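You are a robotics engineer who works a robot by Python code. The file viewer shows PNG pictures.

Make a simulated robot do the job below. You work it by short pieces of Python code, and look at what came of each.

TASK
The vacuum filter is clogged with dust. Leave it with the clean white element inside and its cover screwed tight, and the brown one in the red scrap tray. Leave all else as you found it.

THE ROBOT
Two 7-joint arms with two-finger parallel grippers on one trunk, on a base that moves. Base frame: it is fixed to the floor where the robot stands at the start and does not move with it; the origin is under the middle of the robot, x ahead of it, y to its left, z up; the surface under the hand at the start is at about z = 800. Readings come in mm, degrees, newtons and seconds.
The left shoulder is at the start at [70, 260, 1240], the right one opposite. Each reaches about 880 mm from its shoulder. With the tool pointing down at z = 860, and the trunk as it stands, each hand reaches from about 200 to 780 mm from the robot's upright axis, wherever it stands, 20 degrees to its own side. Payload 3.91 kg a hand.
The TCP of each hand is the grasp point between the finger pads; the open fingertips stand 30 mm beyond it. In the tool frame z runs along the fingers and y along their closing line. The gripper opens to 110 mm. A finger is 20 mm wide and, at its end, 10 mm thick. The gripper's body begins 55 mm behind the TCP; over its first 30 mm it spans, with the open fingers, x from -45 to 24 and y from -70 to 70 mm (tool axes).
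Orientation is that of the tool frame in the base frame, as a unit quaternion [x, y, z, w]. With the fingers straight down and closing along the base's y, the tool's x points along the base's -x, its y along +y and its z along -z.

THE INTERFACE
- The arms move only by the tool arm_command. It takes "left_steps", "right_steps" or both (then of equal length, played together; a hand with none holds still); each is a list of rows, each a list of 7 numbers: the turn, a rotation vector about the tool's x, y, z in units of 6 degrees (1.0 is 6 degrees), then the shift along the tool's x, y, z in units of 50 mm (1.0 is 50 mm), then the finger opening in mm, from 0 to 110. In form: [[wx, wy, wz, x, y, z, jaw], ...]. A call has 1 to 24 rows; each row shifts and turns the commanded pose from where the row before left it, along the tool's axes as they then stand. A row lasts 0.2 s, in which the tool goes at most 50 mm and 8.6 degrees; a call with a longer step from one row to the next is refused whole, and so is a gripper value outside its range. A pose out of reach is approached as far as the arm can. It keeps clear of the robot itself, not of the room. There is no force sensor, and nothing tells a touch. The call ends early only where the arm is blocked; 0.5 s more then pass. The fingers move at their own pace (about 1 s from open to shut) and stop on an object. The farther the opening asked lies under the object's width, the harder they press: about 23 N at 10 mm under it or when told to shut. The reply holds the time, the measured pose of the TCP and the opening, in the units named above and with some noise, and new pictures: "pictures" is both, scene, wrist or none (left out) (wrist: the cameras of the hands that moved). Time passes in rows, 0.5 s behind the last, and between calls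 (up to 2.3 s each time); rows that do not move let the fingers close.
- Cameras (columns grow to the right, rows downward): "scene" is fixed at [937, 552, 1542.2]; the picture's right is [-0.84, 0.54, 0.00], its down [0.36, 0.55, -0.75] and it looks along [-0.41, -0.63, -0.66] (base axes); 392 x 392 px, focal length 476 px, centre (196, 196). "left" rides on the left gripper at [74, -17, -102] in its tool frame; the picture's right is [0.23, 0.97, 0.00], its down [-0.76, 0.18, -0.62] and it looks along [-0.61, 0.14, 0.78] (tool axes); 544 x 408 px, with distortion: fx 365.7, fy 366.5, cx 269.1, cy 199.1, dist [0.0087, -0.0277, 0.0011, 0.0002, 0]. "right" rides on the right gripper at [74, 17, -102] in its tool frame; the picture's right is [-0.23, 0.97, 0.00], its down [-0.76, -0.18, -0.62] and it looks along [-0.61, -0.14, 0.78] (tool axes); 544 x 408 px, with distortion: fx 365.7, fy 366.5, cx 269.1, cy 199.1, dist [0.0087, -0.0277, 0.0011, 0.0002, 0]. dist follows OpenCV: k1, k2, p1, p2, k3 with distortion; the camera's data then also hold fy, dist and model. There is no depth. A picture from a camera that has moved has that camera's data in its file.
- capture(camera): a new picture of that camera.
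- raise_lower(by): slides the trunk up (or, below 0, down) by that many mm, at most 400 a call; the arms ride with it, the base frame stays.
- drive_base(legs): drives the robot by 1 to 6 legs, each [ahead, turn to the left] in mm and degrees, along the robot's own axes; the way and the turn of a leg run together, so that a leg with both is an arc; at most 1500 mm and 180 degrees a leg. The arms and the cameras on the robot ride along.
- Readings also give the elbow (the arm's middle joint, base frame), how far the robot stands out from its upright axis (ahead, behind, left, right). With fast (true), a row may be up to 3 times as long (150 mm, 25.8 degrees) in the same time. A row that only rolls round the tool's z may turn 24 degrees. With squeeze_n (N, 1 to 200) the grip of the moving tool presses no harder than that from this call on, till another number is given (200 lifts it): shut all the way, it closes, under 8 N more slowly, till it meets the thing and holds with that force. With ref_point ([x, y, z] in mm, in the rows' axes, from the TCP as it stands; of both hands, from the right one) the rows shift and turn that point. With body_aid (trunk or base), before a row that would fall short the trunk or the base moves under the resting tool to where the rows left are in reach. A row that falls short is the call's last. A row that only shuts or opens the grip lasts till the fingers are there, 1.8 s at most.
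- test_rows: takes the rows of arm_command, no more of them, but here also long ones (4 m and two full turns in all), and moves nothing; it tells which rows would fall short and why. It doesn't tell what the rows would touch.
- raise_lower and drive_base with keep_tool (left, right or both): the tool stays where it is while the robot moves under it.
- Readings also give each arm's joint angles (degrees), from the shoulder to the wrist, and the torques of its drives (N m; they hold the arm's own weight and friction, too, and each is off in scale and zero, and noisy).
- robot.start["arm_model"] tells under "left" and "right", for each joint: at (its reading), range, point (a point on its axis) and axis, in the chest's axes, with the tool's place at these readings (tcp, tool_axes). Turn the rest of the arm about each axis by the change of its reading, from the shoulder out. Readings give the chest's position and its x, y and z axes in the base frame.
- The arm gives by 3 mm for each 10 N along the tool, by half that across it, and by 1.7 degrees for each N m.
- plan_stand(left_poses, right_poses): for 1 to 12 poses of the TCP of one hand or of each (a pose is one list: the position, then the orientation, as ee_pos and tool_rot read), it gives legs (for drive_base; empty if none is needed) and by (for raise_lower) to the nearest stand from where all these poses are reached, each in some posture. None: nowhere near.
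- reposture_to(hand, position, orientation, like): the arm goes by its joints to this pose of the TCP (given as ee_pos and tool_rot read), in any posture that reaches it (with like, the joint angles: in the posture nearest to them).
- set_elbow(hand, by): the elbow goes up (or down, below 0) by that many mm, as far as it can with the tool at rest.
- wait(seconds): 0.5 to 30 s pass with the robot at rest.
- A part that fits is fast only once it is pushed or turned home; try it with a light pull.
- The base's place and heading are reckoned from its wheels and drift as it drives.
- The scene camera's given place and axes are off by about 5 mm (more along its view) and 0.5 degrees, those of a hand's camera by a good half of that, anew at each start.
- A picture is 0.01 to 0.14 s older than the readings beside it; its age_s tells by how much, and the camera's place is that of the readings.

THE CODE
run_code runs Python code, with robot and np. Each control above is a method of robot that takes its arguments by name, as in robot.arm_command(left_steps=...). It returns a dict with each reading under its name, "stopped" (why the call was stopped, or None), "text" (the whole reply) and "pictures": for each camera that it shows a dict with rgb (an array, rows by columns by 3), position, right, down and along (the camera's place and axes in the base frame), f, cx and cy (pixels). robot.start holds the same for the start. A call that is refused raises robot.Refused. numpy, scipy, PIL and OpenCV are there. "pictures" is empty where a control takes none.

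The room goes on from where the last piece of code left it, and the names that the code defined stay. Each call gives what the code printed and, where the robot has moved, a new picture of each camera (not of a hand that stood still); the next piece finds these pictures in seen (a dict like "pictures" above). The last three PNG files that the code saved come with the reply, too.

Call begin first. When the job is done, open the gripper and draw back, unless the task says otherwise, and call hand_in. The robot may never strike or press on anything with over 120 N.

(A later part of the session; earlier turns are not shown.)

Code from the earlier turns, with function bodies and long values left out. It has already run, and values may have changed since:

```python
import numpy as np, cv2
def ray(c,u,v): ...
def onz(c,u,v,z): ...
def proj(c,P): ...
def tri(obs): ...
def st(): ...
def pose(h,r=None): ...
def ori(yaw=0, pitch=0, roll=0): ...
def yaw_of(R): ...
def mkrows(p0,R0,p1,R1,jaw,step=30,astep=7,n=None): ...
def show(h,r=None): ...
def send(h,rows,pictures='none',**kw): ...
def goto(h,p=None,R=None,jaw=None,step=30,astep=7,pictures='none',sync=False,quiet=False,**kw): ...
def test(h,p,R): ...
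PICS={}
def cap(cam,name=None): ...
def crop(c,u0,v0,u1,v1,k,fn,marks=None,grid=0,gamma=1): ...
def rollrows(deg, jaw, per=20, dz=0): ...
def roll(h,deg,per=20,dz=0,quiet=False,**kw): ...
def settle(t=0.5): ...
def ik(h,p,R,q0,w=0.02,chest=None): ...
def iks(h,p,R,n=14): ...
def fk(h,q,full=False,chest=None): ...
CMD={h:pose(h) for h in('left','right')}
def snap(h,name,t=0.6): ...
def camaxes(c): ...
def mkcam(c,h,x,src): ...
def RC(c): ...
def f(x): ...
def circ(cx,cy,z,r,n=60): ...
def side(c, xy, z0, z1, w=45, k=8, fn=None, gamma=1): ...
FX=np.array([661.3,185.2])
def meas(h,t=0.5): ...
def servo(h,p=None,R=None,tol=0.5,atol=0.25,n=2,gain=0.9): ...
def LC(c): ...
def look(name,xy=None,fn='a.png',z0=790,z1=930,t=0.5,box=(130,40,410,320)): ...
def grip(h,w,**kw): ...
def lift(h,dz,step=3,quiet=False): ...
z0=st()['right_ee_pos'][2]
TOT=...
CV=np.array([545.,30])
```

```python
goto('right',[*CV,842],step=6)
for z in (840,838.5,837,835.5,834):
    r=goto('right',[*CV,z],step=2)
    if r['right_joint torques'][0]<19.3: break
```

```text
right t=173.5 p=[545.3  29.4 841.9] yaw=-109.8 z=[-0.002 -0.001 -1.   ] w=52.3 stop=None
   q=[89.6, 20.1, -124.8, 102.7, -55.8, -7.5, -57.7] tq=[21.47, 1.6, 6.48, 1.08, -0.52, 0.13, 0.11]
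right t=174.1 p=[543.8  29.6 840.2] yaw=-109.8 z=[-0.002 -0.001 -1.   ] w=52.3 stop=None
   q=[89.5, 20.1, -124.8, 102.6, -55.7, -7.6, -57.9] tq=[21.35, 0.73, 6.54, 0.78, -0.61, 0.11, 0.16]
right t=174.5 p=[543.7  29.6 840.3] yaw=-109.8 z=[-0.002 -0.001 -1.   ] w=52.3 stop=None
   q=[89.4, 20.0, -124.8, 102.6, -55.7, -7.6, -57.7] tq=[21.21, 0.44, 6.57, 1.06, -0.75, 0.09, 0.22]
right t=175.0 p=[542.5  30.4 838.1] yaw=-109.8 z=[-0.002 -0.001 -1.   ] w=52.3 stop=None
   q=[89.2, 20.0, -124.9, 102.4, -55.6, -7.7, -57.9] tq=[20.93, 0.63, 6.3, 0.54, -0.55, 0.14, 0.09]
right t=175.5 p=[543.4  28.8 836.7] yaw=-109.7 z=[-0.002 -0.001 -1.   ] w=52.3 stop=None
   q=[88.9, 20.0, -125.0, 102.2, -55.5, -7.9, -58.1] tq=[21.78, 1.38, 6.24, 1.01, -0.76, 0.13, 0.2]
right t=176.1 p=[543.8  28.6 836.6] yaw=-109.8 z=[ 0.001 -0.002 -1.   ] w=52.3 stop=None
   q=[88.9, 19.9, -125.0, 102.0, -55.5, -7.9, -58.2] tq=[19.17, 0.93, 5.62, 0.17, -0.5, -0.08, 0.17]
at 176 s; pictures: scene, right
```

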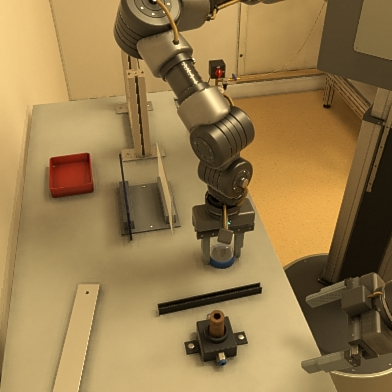

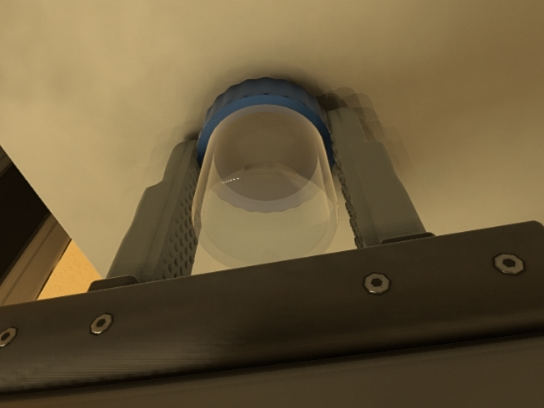

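```python
snap('right','F1');CVp=pose('right');print(CVp[0])
grip('right',76)
snap('right','F2')
goto('right',[*CV,940],step=12)
snap('right','F3')
goto('right',[*FX,945],step=20,jaw=50)
roll('right',65)   # yaw -45: the fingers close across the left camera's view
goto('right',[*FX,920],step=10)
servo('right',tol=0.8,atol=0.4,gain=0.7)
look('G0');show('right')
```

```text
[543.8  28.6 836.6]
right t=177.5 p=[544.4  29.2 834.2] yaw=-109.8 z=[ 0.001 -0.002 -1.   ] w=76.2 stop=None
   q=[88.7, 19.8, -125.0, 101.8, -55.5, -7.9, -58.3] tq=[21.86, 1.65, 6.6, 0.87, -0.68, 0.26, 0.13]
right t=180.4 p=[544.8  28.  940.5] yaw=-109.8 z=[ 0.002 -0.003 -1.   ] w=76.2 stop=None
   q=[100.6, 23.0, -119.4, 112.0, -63.2, 0.0, -51.6] tq=[20.26, 0.42, 6.79, -0.3, -0.6, 0.28, 0.16]
right t=183.6 p=[660.8 186.1 946. ] yaw=-109.8 z=[-0.003 -0.002 -1.   ] w=50.4 stop=None
   q=[96.3, -3.7, -124.9, 53.9, -64.0, 25.4, -76.6] tq=[26.15, 2.26, 4.92, -2.35, -0.49, 0.16, 0.2]
right t=184.8 p=[660.4 184.1 945.3] yaw=-44.8 z=[ 0.003 -0.003 -1.   ] w=50.4 stop=None
   q=[98.3, -4.2, -130.5, 57.2, -57.9, 28.1, -136.4] tq=[25.88, 1.53, 4.49, -2.85, -0.74, 0.13, 0.2]
right t=185.8 p=[660.3 183.6 922.3] yaw=-44.9 z=[ 0.004  0.    -1.   ] w=50.4 stop=None
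   q=[95.8, -4.7, -131.5, 55.6, -56.5, 27.1, -136.5] tq=[25.43, 1.98, 4.68, -2.73, -0.51, 0.1, 0.19]
  err [ 1.1  2.  -2.6] [0.08 0.19 0.03]
  err [-0.8 -0.2  0.3] [-0.09 -0.32 -0.01]
right t=188.0 p=[661.8 184.6 919.3] yaw=-45.0 z=[-0.006  0.002 -1.   ] w=50.4 stop=None
   q=[95.2, -5.0, -131.8, 54.3, -56.1, 27.9, -137.0] tq=[25.56, 1.89, 4.15, -3.02, -0.63, 0.26, 0.16]
at 188 s; pictures: scene, right, a.png
```

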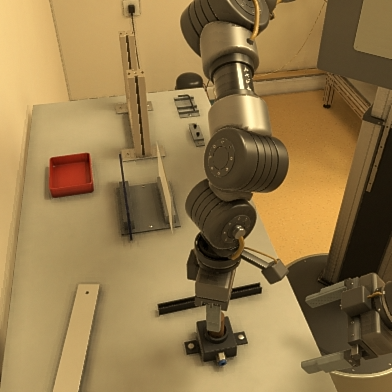

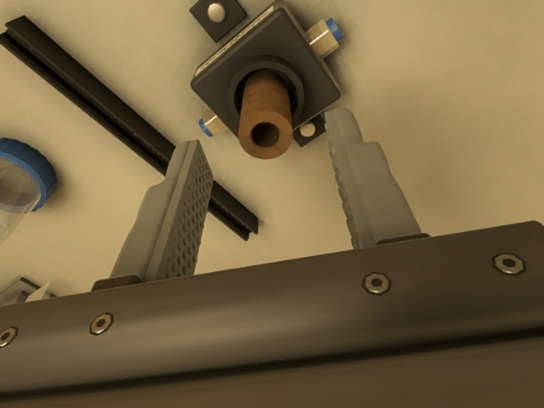

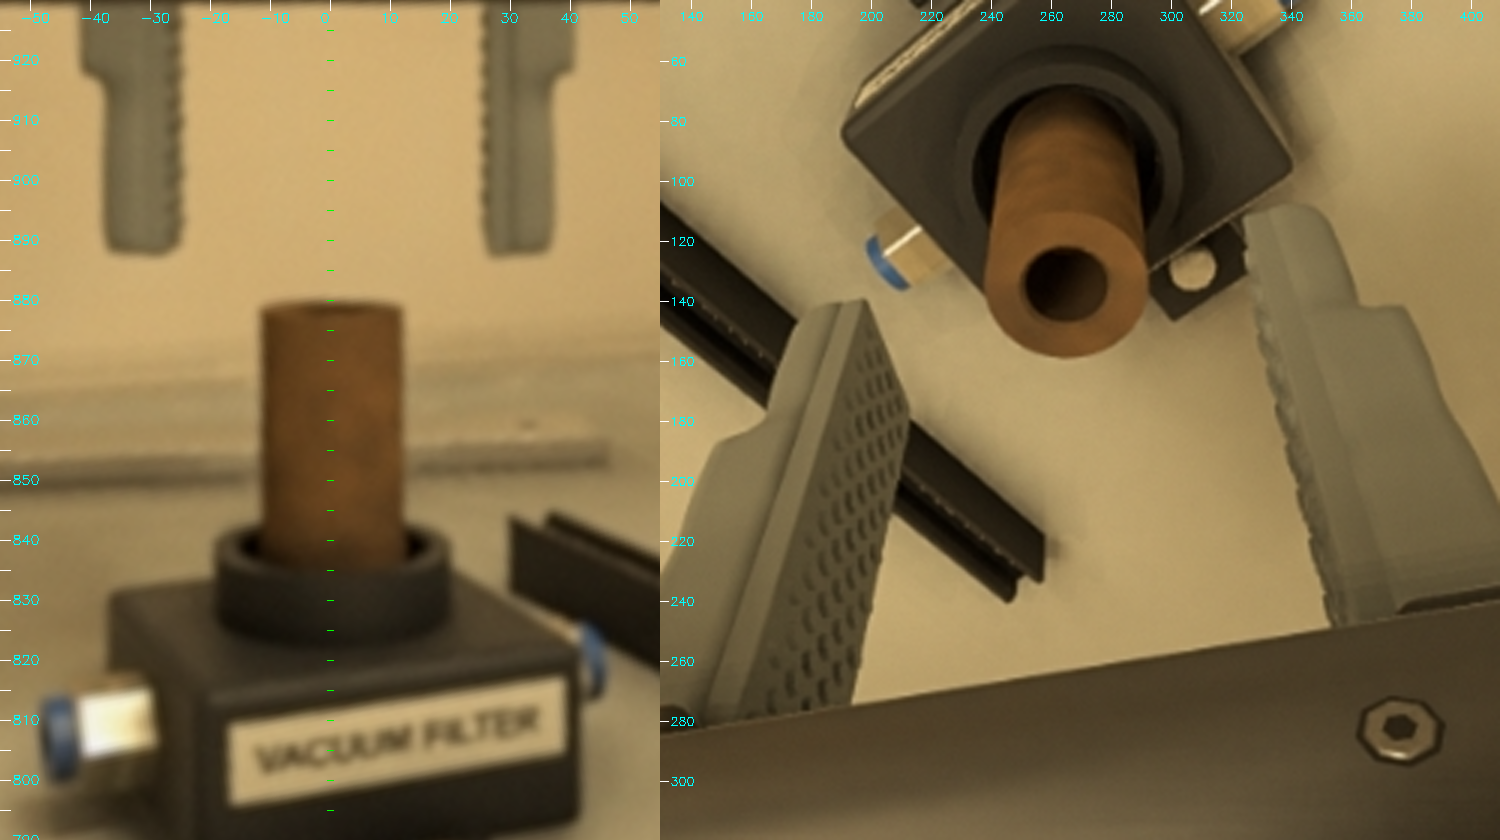

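```python
roll('right',-90)
goto('right',[*FX,883],step=8,jaw=42)
servo('right',tol=0.8,atol=0.4,gain=0.7)
look('G1');show('right')
grip('right',0,squeeze_n=15)
look('G2',fn='b.png');show('right')
```

```text
right t=189.4 p=[663.  186.4 917.6] yaw=-135.2 z=[-0.003  0.003 -1.   ] w=50.4 stop=None
   q=[87.7, -3.4, -110.0, 44.0, -74.1, 12.7, -63.1] tq=[25.77, 0.32, 4.6, -1.44, -0.71, 0.26, 0.09]
right t=190.8 p=[661.8 186.  881.4] yaw=-135.2 z=[-0.005  0.002 -1.   ] w=42.4 stop=None
   q=[86.3, -4.8, -115.8, 42.7, -69.4, 16.1, -61.5] tq=[25.3, 1.08, 4.98, -1.39, -0.52, 0.09, 0.22]
  err [ 0.6 -0.8  0.9] [-0.31  0.08 -0.23]
  err [0.2 0.  0.3] [ 0.25 -0.05  0.29]
right t=192.9 p=[661.6 185.1 882.5] yaw=-134.7 z=[ 0.003 -0.003 -1.   ] w=42.4 stop=None
   q=[86.5, -4.9, -116.0, 42.8, -69.4, 15.8, -61.7] tq=[25.43, 0.69, 4.65, -1.72, -0.61, 0.2, 0.18]
right t=194.2 p=[661.2 185.1 882.9] yaw=-134.7 z=[ 0.003 -0.003 -1.   ] w=23.4 stop=None
   q=[86.4, -5.0, -116.1, 42.6, -69.4, 15.9, -61.9] tq=[26.27, 0.46, 4.85, -1.38, -0.67, 0.09, 0.2]
right t=194.7 p=[661.2 185.1 883.1] yaw=-134.7 z=[ 0.003 -0.003 -1.   ] w=23.3 stop=None
   q=[86.4, -5.0, -116.1, 42.6, -69.4, 15.9, -61.8] tq=[26.12, 0.58, 4.7, -1.54, -0.53, 0.17, 0.18]
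at 195 s; pictures: scene, right, a.png, b.png
```

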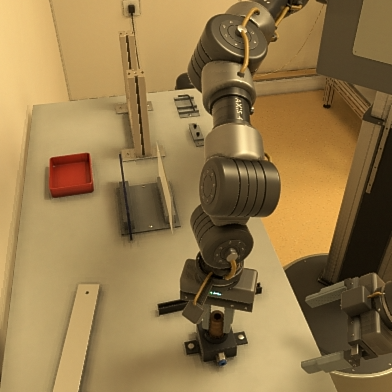

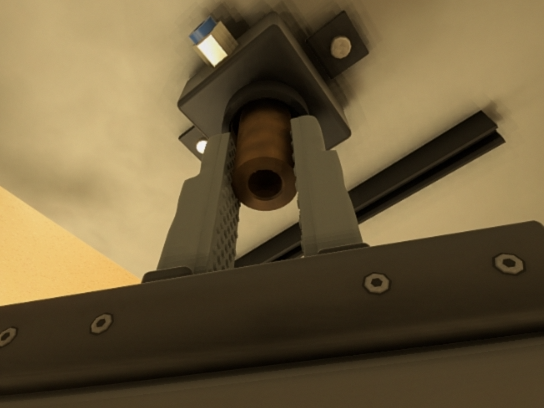

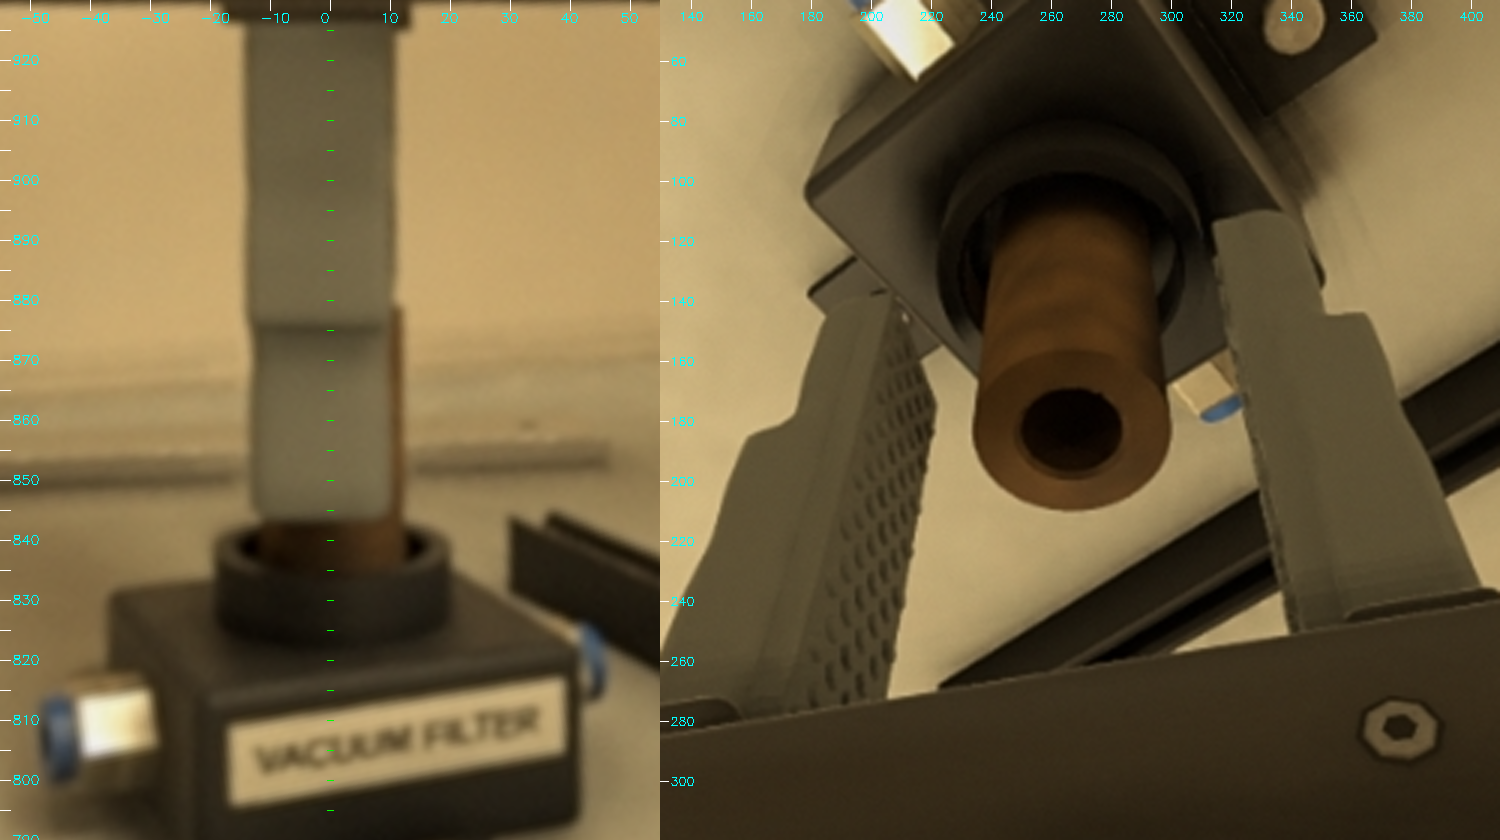

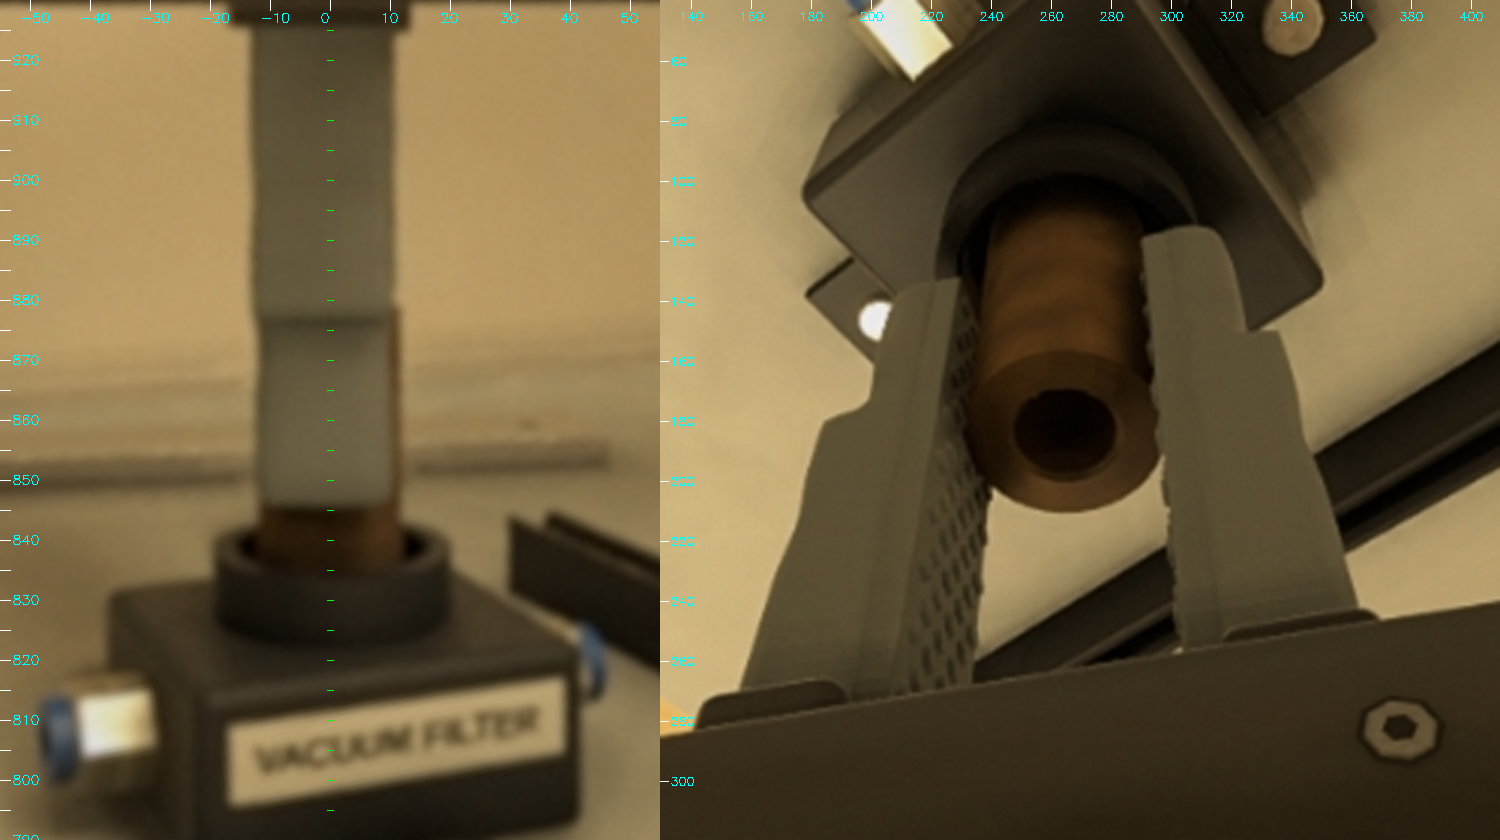

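```python
for dz in (2,3,5):
    r=lift('right',dz,step=1.5)
look('G3')
```

```text
right t=195.4 p=[661.3 184.9 884.4] yaw=-134.7 z=[ 0.003 -0.003 -1.   ] w=23.3 stop=None
   q=[86.6, -4.9, -116.0, 42.8, -69.6, 16.0, -61.8] tq=[26.13, 1.09, 4.81, -1.53, -0.45, 0.21, 0.14]
right t=196.0 p=[660.8 185.9 887.1] yaw=-134.7 z=[ 0.002 -0.006 -1.   ] w=23.3 stop=None
   q=[86.9, -4.8, -115.9, 43.1, -69.8, 16.0, -61.7] tq=[26.33, 1.17, 4.97, -1.41, -0.48, 0.13, 0.2]
right t=197.0 p=[661.7 185.1 891.7] yaw=-134.7 z=[ 0.002 -0.006 -1.   ] w=23.3 stop=None
   q=[87.4, -4.6, -115.5, 43.7, -70.2, 15.9, -61.5] tq=[26.47, 1.16, 4.97, -1.26, -0.51, 0.18, 0.16]
at 198 s; pictures: scene, right, a.png
```

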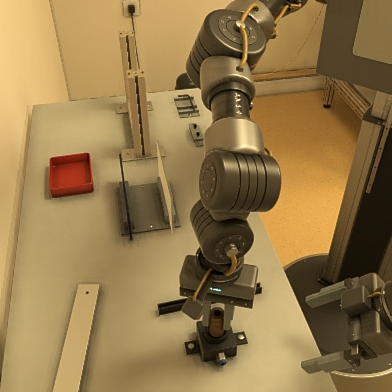

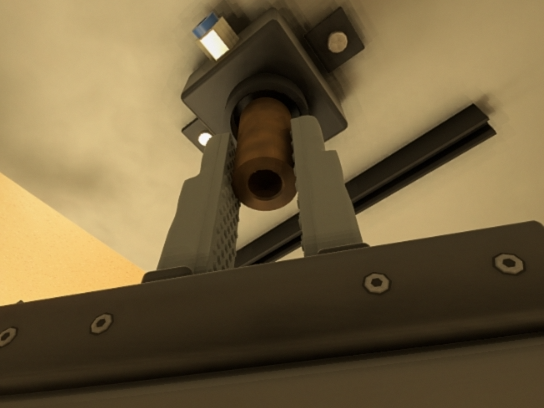

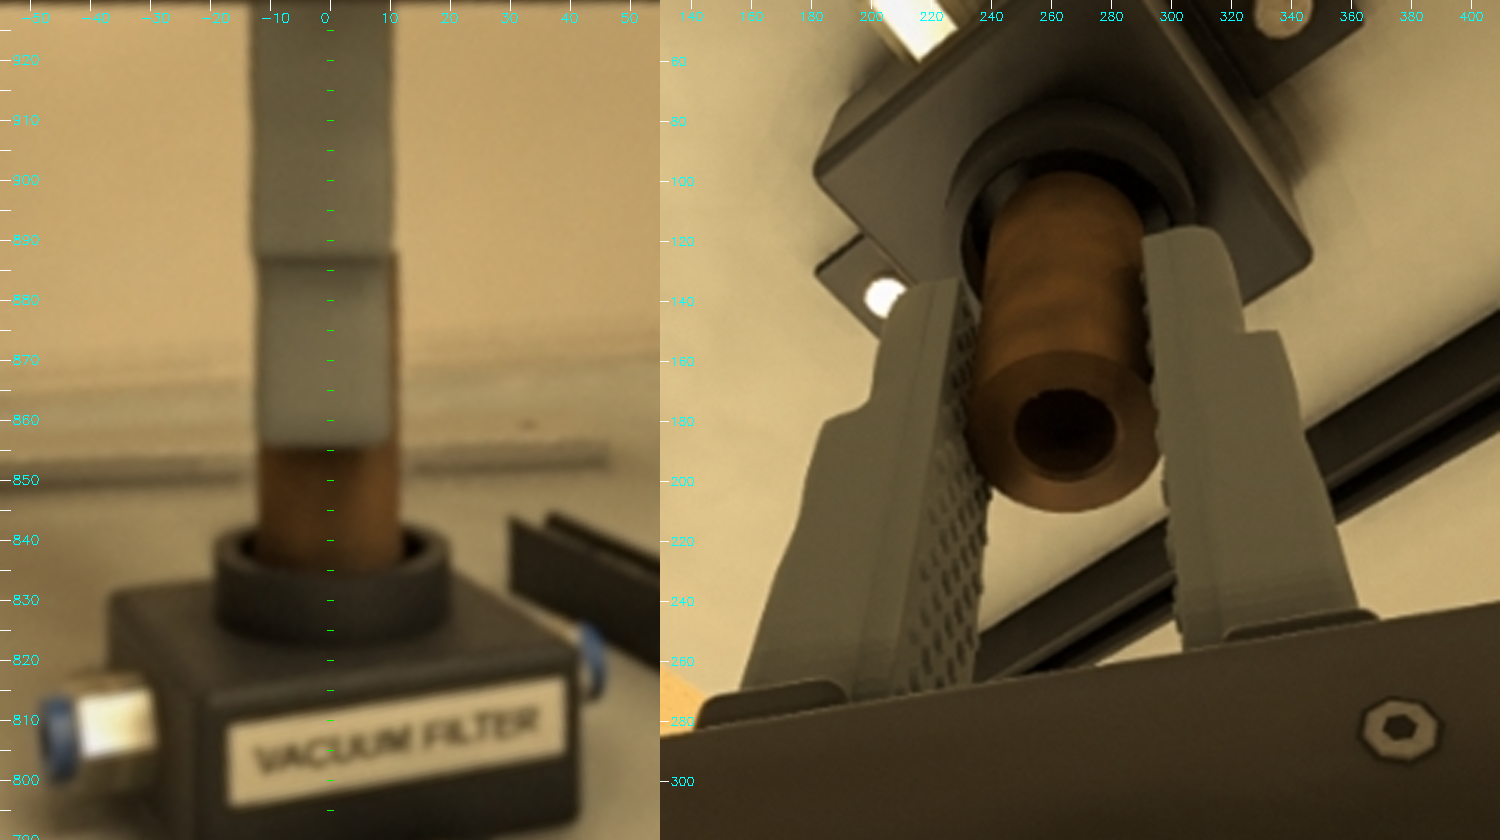

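```python
lift('right',15,step=3)
look('G4',fn='b.png')
lift('right',30,step=5)
look('G5')
```

```text
right t=198.9 p=[660.9 184.7 906.3] yaw=-134.7 z=[ 0.002 -0.006 -1.   ] w=23.3 stop=None
   q=[88.9, -3.9, -114.6, 45.5, -71.4, 15.9, -60.9] tq=[26.37, 1.41, 4.75, -2.17, -0.62, 0.16, 0.13]
right t=201.0 p=[661.  184.7 935.9] yaw=-134.7 z=[ 0.003 -0.003 -1.   ] w=23.3 stop=None
   q=[92.1, -2.8, -114.6, 49.2, -72.3, 17.3, -58.9] tq=[26.17, 0.91, 5.15, -2.1, -0.72, 0.25, 0.12]
at 202 s; pictures: scene, right, b.png, a.png
```

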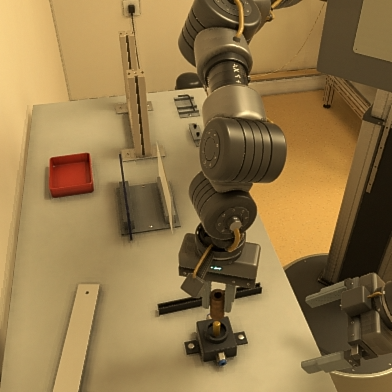

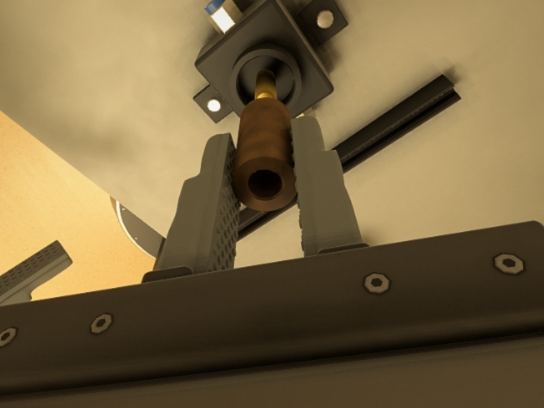

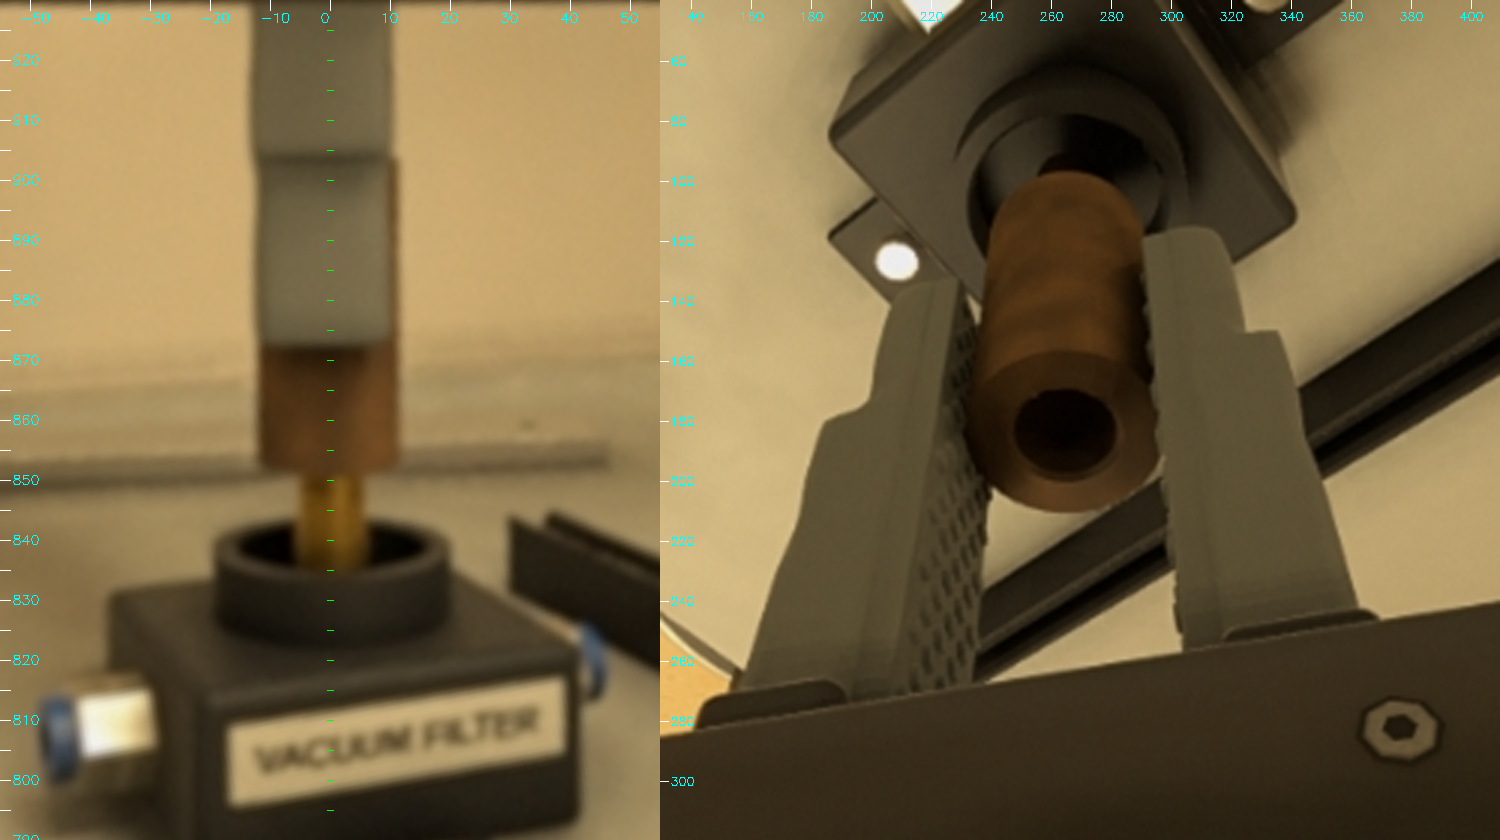

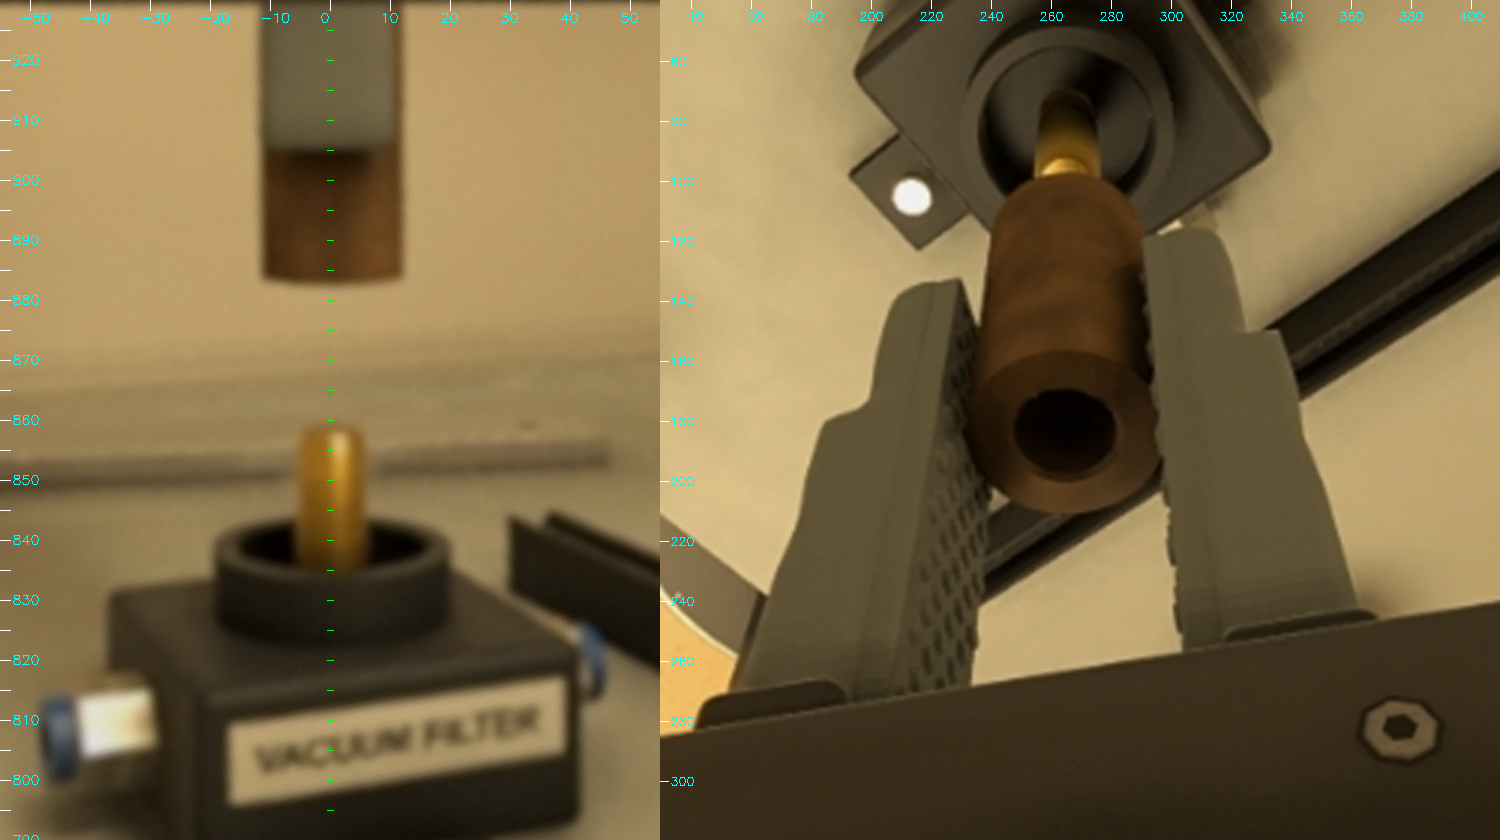

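```python
print(test('right',[661,185,1020],ori(-112)))
goto('right',[661,175,1020],ori(-112),step=20)
print(test('right',[685,-365,1020],ori(-112)))
goto('right',[670,-100,1020],step=30);print(st()['right_elbow'])
goto('right',[670,-260,1020],step=25);print(st()['right_elbow'])
c=snap('right','H0')
```

```text
every row is in reach
right t=203.1 p=[ 661.7  173.9 1019.6] yaw=-112.2 z=[ 0.001 -0.004 -1.   ] w=23.3 stop=None
   q=[104.5, -0.4, -119.2, 59.5, -71.8, 27.0, -75.2] tq=[24.88, 2.14, 5.09, -2.91, -0.58, 0.11, 0.2]
every row is in reach
right t=205.9 p=[ 668.1  -99.4 1015.9] yaw=-111.6 z=[ 0.002 -0.003 -1.   ] w=23.3 stop=None
   q=[110.4, 41.5, -118.7, 98.7, -73.3, 12.6, -80.9] tq=[20.23, -2.59, 7.4, -1.27, -0.51, 0.27, 0.14]
[559.1, -303.6, 1341.5]
right t=207.8 p=[ 671.4 -263.3 1020.5] yaw=-111.6 z=[-0.001 -0.003 -1.   ] w=23.3 stop=None
   q=[116.2, 61.7, -122.7, 98.8, -79.0, 10.4, -101.6] tq=[16.96, -6.44, 7.83, -0.42, -0.7, 0.14, 0.22]
[500.9, -426.7, 1323.5]
at 208 s; pictures: scene, right
```

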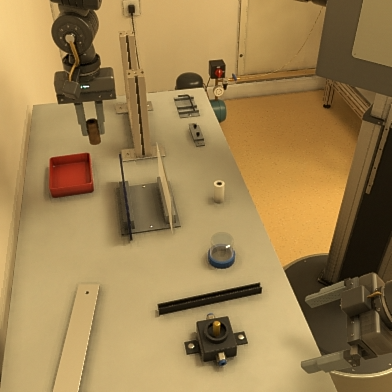

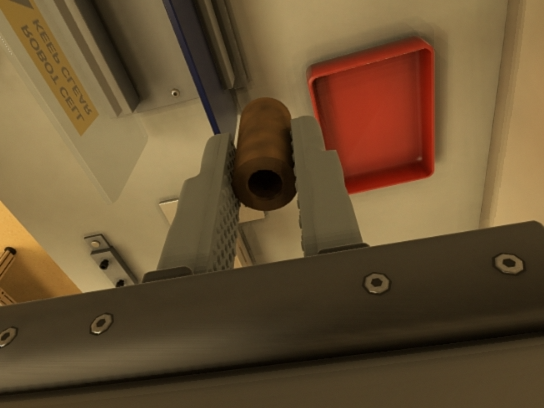

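```python
crop(PICS['H0'],290,20,544,240,4,'a.png',grid=10)
goto('right',[690,-335,975],step=20);print(st()['right_elbow'])
c=snap('right','H1')
crop(c,170,0,544,260,3,'b.png',grid=20)
```

```text
right t=210.0 p=[ 692.  -335.4  976.3] yaw=-111.6 z=[-0.001 -0.006 -1.   ] w=23.3 stop=None
   q=[115.9, 65.3, -130.7, 87.8, -73.6, 11.0, -115.9] tq=[16.27, -6.76, 7.34, -0.8, -0.7, 0.11, 0.23]
[488.3, -442.8, 1302.0]
at 211 s; pictures: scene, right, a.png, b.png
```

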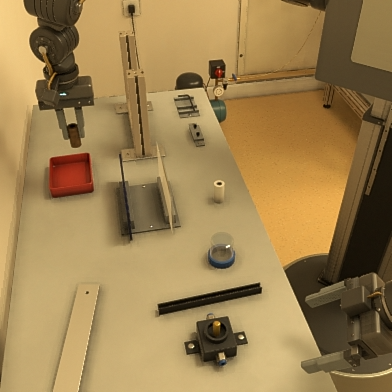

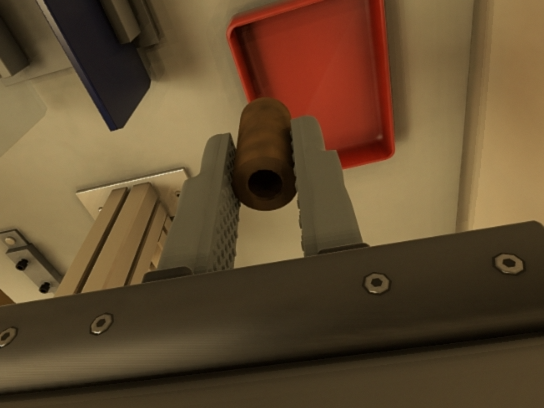

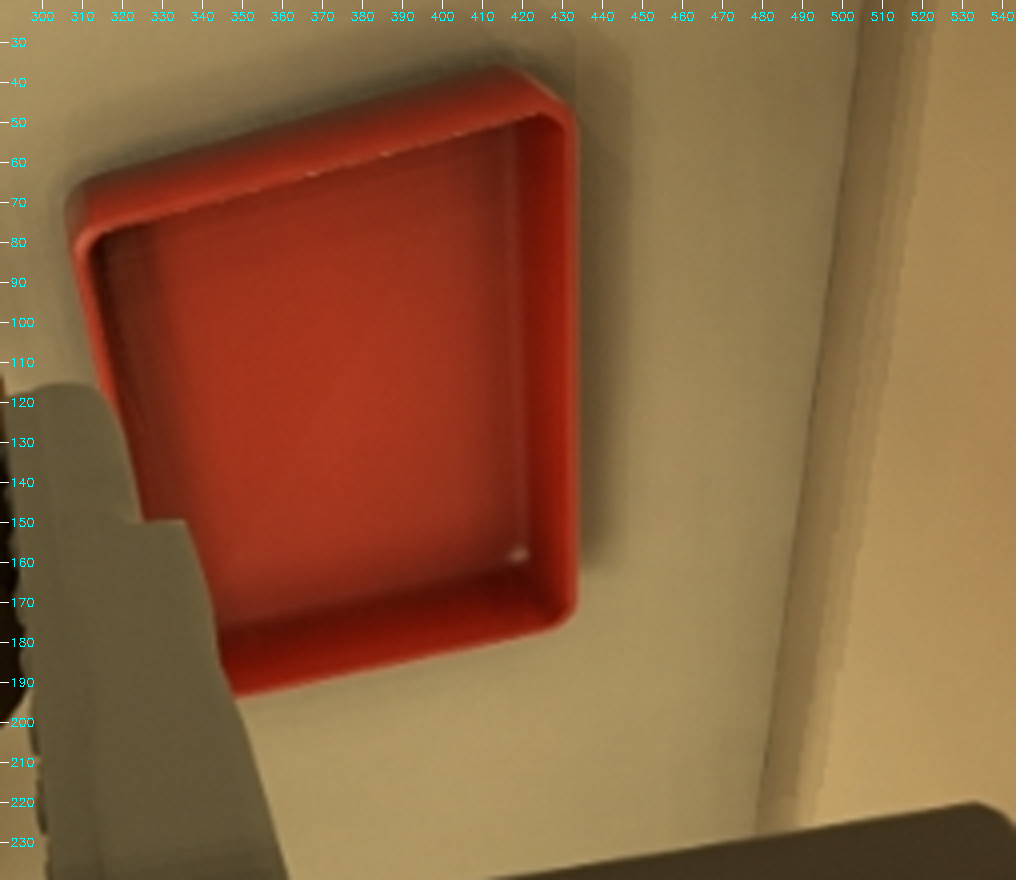

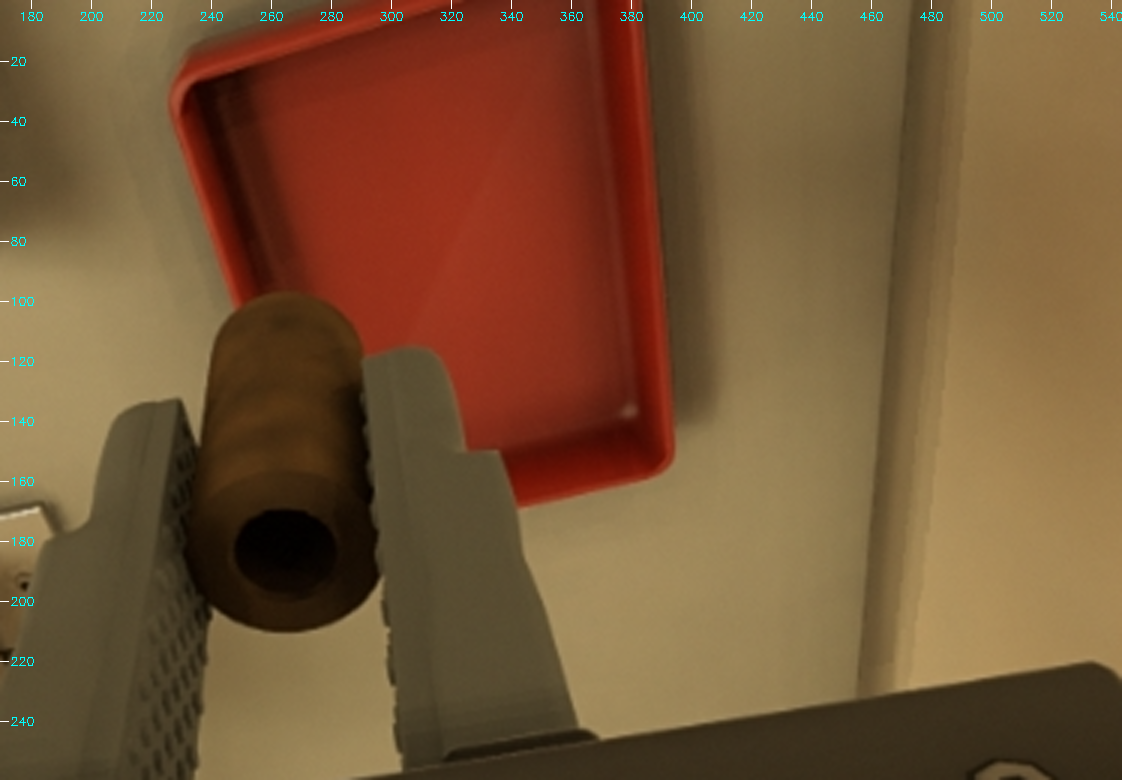

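```python
a,b=RC(PICS['H0']),RC(PICS['H1'])
A,_=tri([(a,310,78.5),(b,229,27)]);B,_2=tri([(a,431.5,174),(b,392,155.5)]);print(A,_,B,_2,(A+B)/2)
print('floor corner',tri([(a,419,158),(b,379,136.5)]))
for uv in [(430,49),(310,78.5),(431.5,174)]: print(onz(a,*uv,832))
w1,w2=onz(a,503,10,800),onz(a,479,220,800);print('table back edge',w1,w2)
d=(w2-w1)/np.linalg.norm(w2-w1);print('dist',np.cross(d[:2],((A+B)/2-w1)[:2]))
print('blue end',onz(b,112,130,885),'post foot',onz(b,185,170,803))
```

```text
[ 682.34635437 -308.72782056  825.04372583] [0.05, 0.05] [ 732.05052586 -454.28199136  830.24456976] [0.98, 0.98] [ 707.19844012 -381.50490596  827.64414779]
floor corner (array([ 729.7397112 , -447.78633006,  807.20753937]), [0.76, 0.76])
[ 770.81916829 -338.19542154  832.        ]
[ 683.14618422 -306.1702282   832.        ]
[ 732.70938431 -452.00207566  832.        ]
table back edge [ 836.75450233 -356.63388301  800.        ] [ 759.05838371 -575.16657005  800.        ]
dist -113.73878447848539
blue end [ 603.74205834 -306.12423512  885.        ] post foot [ 570.71285417 -383.49772534  803.        ]
at 211 s; pictures: none, as the robot has not moved
```

```python
TR=np.array([700.,-378])
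print(test('right',[*TR,855],ori(-112)))
goto('right',[*TR,930],step=15);print(st()['right_elbow'])
goto('right',[*TR,866],step=10);print(st()['right_elbow'])
servo('right',tol=1.2,atol=0.6,gain=0.7,n=1)
t0=np.array(st()['right_joint torques'])
for z in (861,859,857.5,856,854.5,853,851.5):
    r=goto('right',[*TR,z],step=2)
    d=np.array(r['right_joint torques'])-t0
    if d[0]-d[1]<-2.2: break
c=snap('right','H2')
```

```text
every row is in reach
right t=212.0 p=[ 702.5 -379.6  929.4] yaw=-111.6 z=[-0.001 -0.003 -1.   ] w=23.3 stop=None
   q=[106.9, 67.1, -128.8, 79.0, -68.5, 10.5, -124.4] tq=[15.84, -4.19, 6.62, -0.63, -0.56, 0.15, 0.19]
[489.0, -449.8, 1271.1]
right t=213.9 p=[ 702.1 -378.1  866.2] yaw=-111.6 z=[-0.001 -0.003 -1.   ] w=23.3 stop=None
   q=[93.3, 66.0, -122.5, 75.2, -61.7, 8.4, -125.3] tq=[16.34, 0.49, 6.46, -0.63, -0.57, 0.12, 0.2]
[498.0, -440.0, 1236.7]
  err [-2.   0.4 -0.4] [0.09 0.13 0.36]
  err [ 0.5 -0.   0.2] [ 0.07  0.15 -0.2 ]
right t=216.3 p=[ 699.1 -377.9  860.7] yaw=-112.2 z=[-0.001 -0.003 -1.   ] w=23.3 stop=None
   q=[92.4, 65.8, -122.4, 74.9, -61.0, 8.3, -124.7] tq=[15.4, 0.04, 6.44, -0.88, -0.55, 0.2, 0.18]
right t=216.8 p=[ 700.1 -378.8  858.4] yaw=-112.2 z=[-0.001 -0.003 -1.   ] w=23.3 stop=None
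   q=[92.0, 65.7, -122.3, 74.9, -60.6, 8.2, -124.5] tq=[15.59, -0.05, 6.59, -1.41, -0.54, 0.21, 0.14]
right t=217.4 p=[ 699.6 -377.   857.5] yaw=-112.2 z=[-0.001 -0.003 -1.   ] w=23.3 stop=None
   q=[91.8, 65.6, -122.3, 74.7, -60.4, 8.3, -124.6] tq=[15.45, 0.28, 6.25, -0.9, -0.57, 0.1, 0.19]
right t=217.8 p=[ 700.2 -378.5  855.8] yaw=-112.2 z=[ 0.001 -0.002 -1.   ] w=23.3 stop=None
   q=[91.6, 65.6, -122.3, 74.5, -60.2, 8.4, -124.7] tq=[14.21, 1.39, 5.79, -0.9, -0.68, 0.12, 0.1]
at 218 s; pictures: scene, right
```

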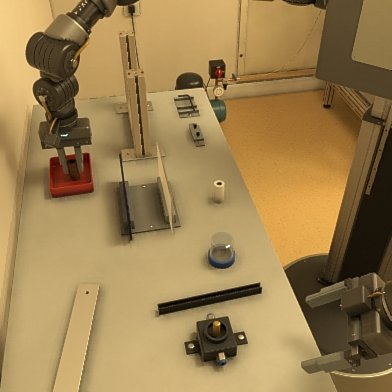

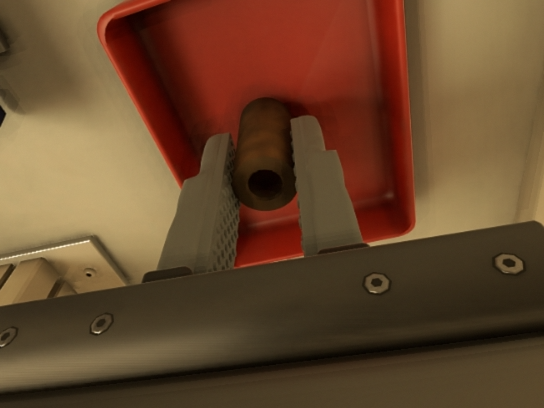

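```python
grip('right',36)
goto('right',[*TR,930],step=10)
c=snap('right','H3');crop(c,140,0,440,240,3,'a.png')
goto('right',[680,-340,1010],step=20,jaw=60)
goto('right',[640,-150,1010],step=30);print(st()['right_elbow'])
print(test('right',[447,-126,1000],ori(-135)))
```

```text
right t=219.0 p=[ 700.3 -380.4  854.9] yaw=-112.2 z=[ 0.001 -0.002 -1.   ] w=36.2 stop=None
   q=[91.5, 65.6, -122.3, 74.5, -60.1, 8.4, -124.7] tq=[15.93, 0.0, 6.46, -1.02, -0.61, 0.14, 0.17]
right t=221.1 p=[ 700.6 -376.7  927.9] yaw=-112.2 z=[ 0.001 -0.002 -1.   ] w=36.2 stop=None
   q=[101.7, 68.4, -120.0, 78.6, -72.1, 7.8, -125.3] tq=[15.59, -3.32, 7.13, -0.94, -0.68, 0.28, 0.13]
right t=223.2 p=[ 679.2 -338.9 1009.2] yaw=-112.2 z=[ 0.001 -0.002 -1.   ] w=60.1 stop=None
   q=[117.8, 68.3, -124.7, 90.8, -81.3, 9.7, -115.5] tq=[14.53, -8.13, 7.68, -0.86, -0.61, 0.28, 0.11]
right t=225.1 p=[ 642.6 -149.3 1009.2] yaw=-112.2 z=[ 0.001 -0.004 -1.   ] w=60.1 stop=None
   q=[114.3, 49.5, -121.5, 107.8, -73.5, 10.9, -80.1] tq=[18.37, -2.96, 7.64, -1.28, -0.53, 0.25, 0.1]
[540.0, -353.8, 1335.2]
right hand would fall short: row 11, 12 (row 11: joint 3, 4 at its end (1 is at the shoulder); short by 13.0 mm and 2.0 degrees; the last pose is in reach with the trunk moved by 100.0 mm; with body_aid the robot looks for a place from which the rows are in reach)
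at 225 s; pictures: scene, right, a.png
```

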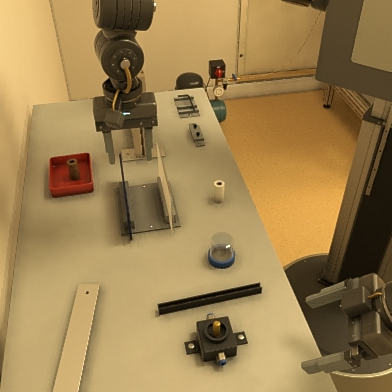

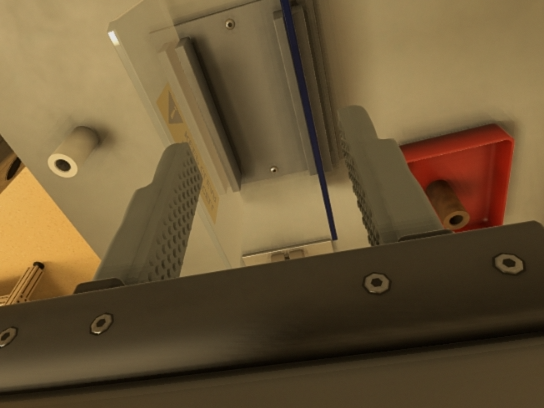

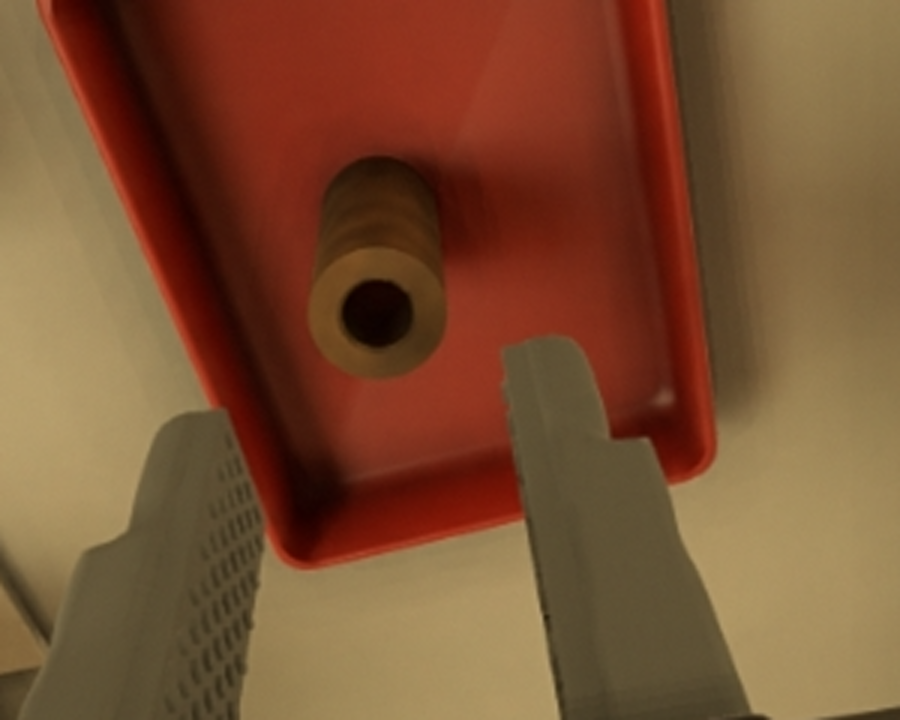

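```python
c=snap('right','W0');w=onz(RC(c),63,165.5,850);print(w)
goto('right',[500,-100,985],ori(-135),step=25);print(st()['right_elbow'])
print(test('right',[w[0],w[1],905],ori(-135)))
print(test('right',[w[0],w[1],853],ori(-135)))
```

```text
[ 445.45892514 -126.56341293  850.        ]
right t=227.6 p=[500.1 -99.  984.4] yaw=-135.2 z=[ 0.     0.004 -1.   ] w=60.1 stop=None
   q=[109.6, 43.5, -116.6, 137.9, -71.0, 0.0, -21.5] tq=[16.55, -0.98, 6.2, -0.06, -0.54, 0.23, 0.13]
[556.3, -312.6, 1328.3]
every row is in reach
every row is in reach
at 228 s; pictures: scene, right
```

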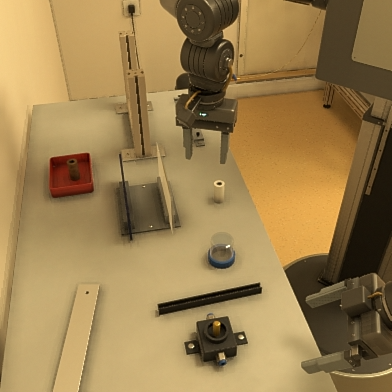

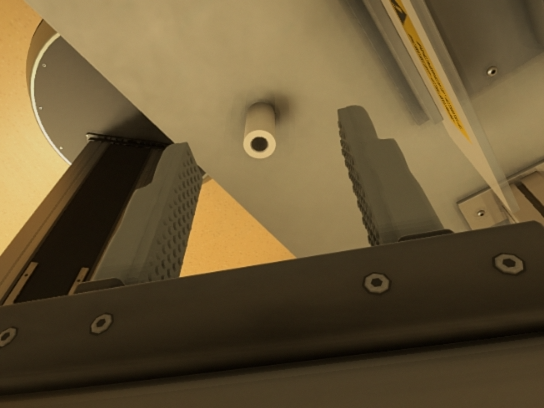

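```python
c=snap('right','W1');w1=onz(RC(c),259.5,144.5,850);print(w1)
WX=(w[:2]+w1[:2])/2
goto('right',[*WX,900],step=12,jaw=50);print(st()['right_elbow'])
servo('right',tol=0.8,atol=0.4,gain=0.7)
c=snap('right','W2')
m=proj(RC(c),np.vstack([circ(*WX,850,12,30),circ(*WX,800,12,30)]))
crop(c,190,40,350,200,6,'a.png',marks=m,grid=10)
```

```text
[ 446.08379423 -126.97562621  850.        ]
right t=230.4 p=[ 445.6 -126.9  899.1] yaw=-135.2 z=[ 0.001  0.003 -1.   ] w=50.4 stop=None
   q=[95.1, 42.7, -122.4, 143.3, -68.5, -20.5, -17.1] tq=[15.94, 0.82, 4.93, 2.7, -0.72, 0.15, 0.16]
[570.5, -306.0, 1250.5]
  err [-0.   0.2  0.8] [-0.03 -0.19 -0.21]
at 232 s; pictures: scene, right, a.png
```

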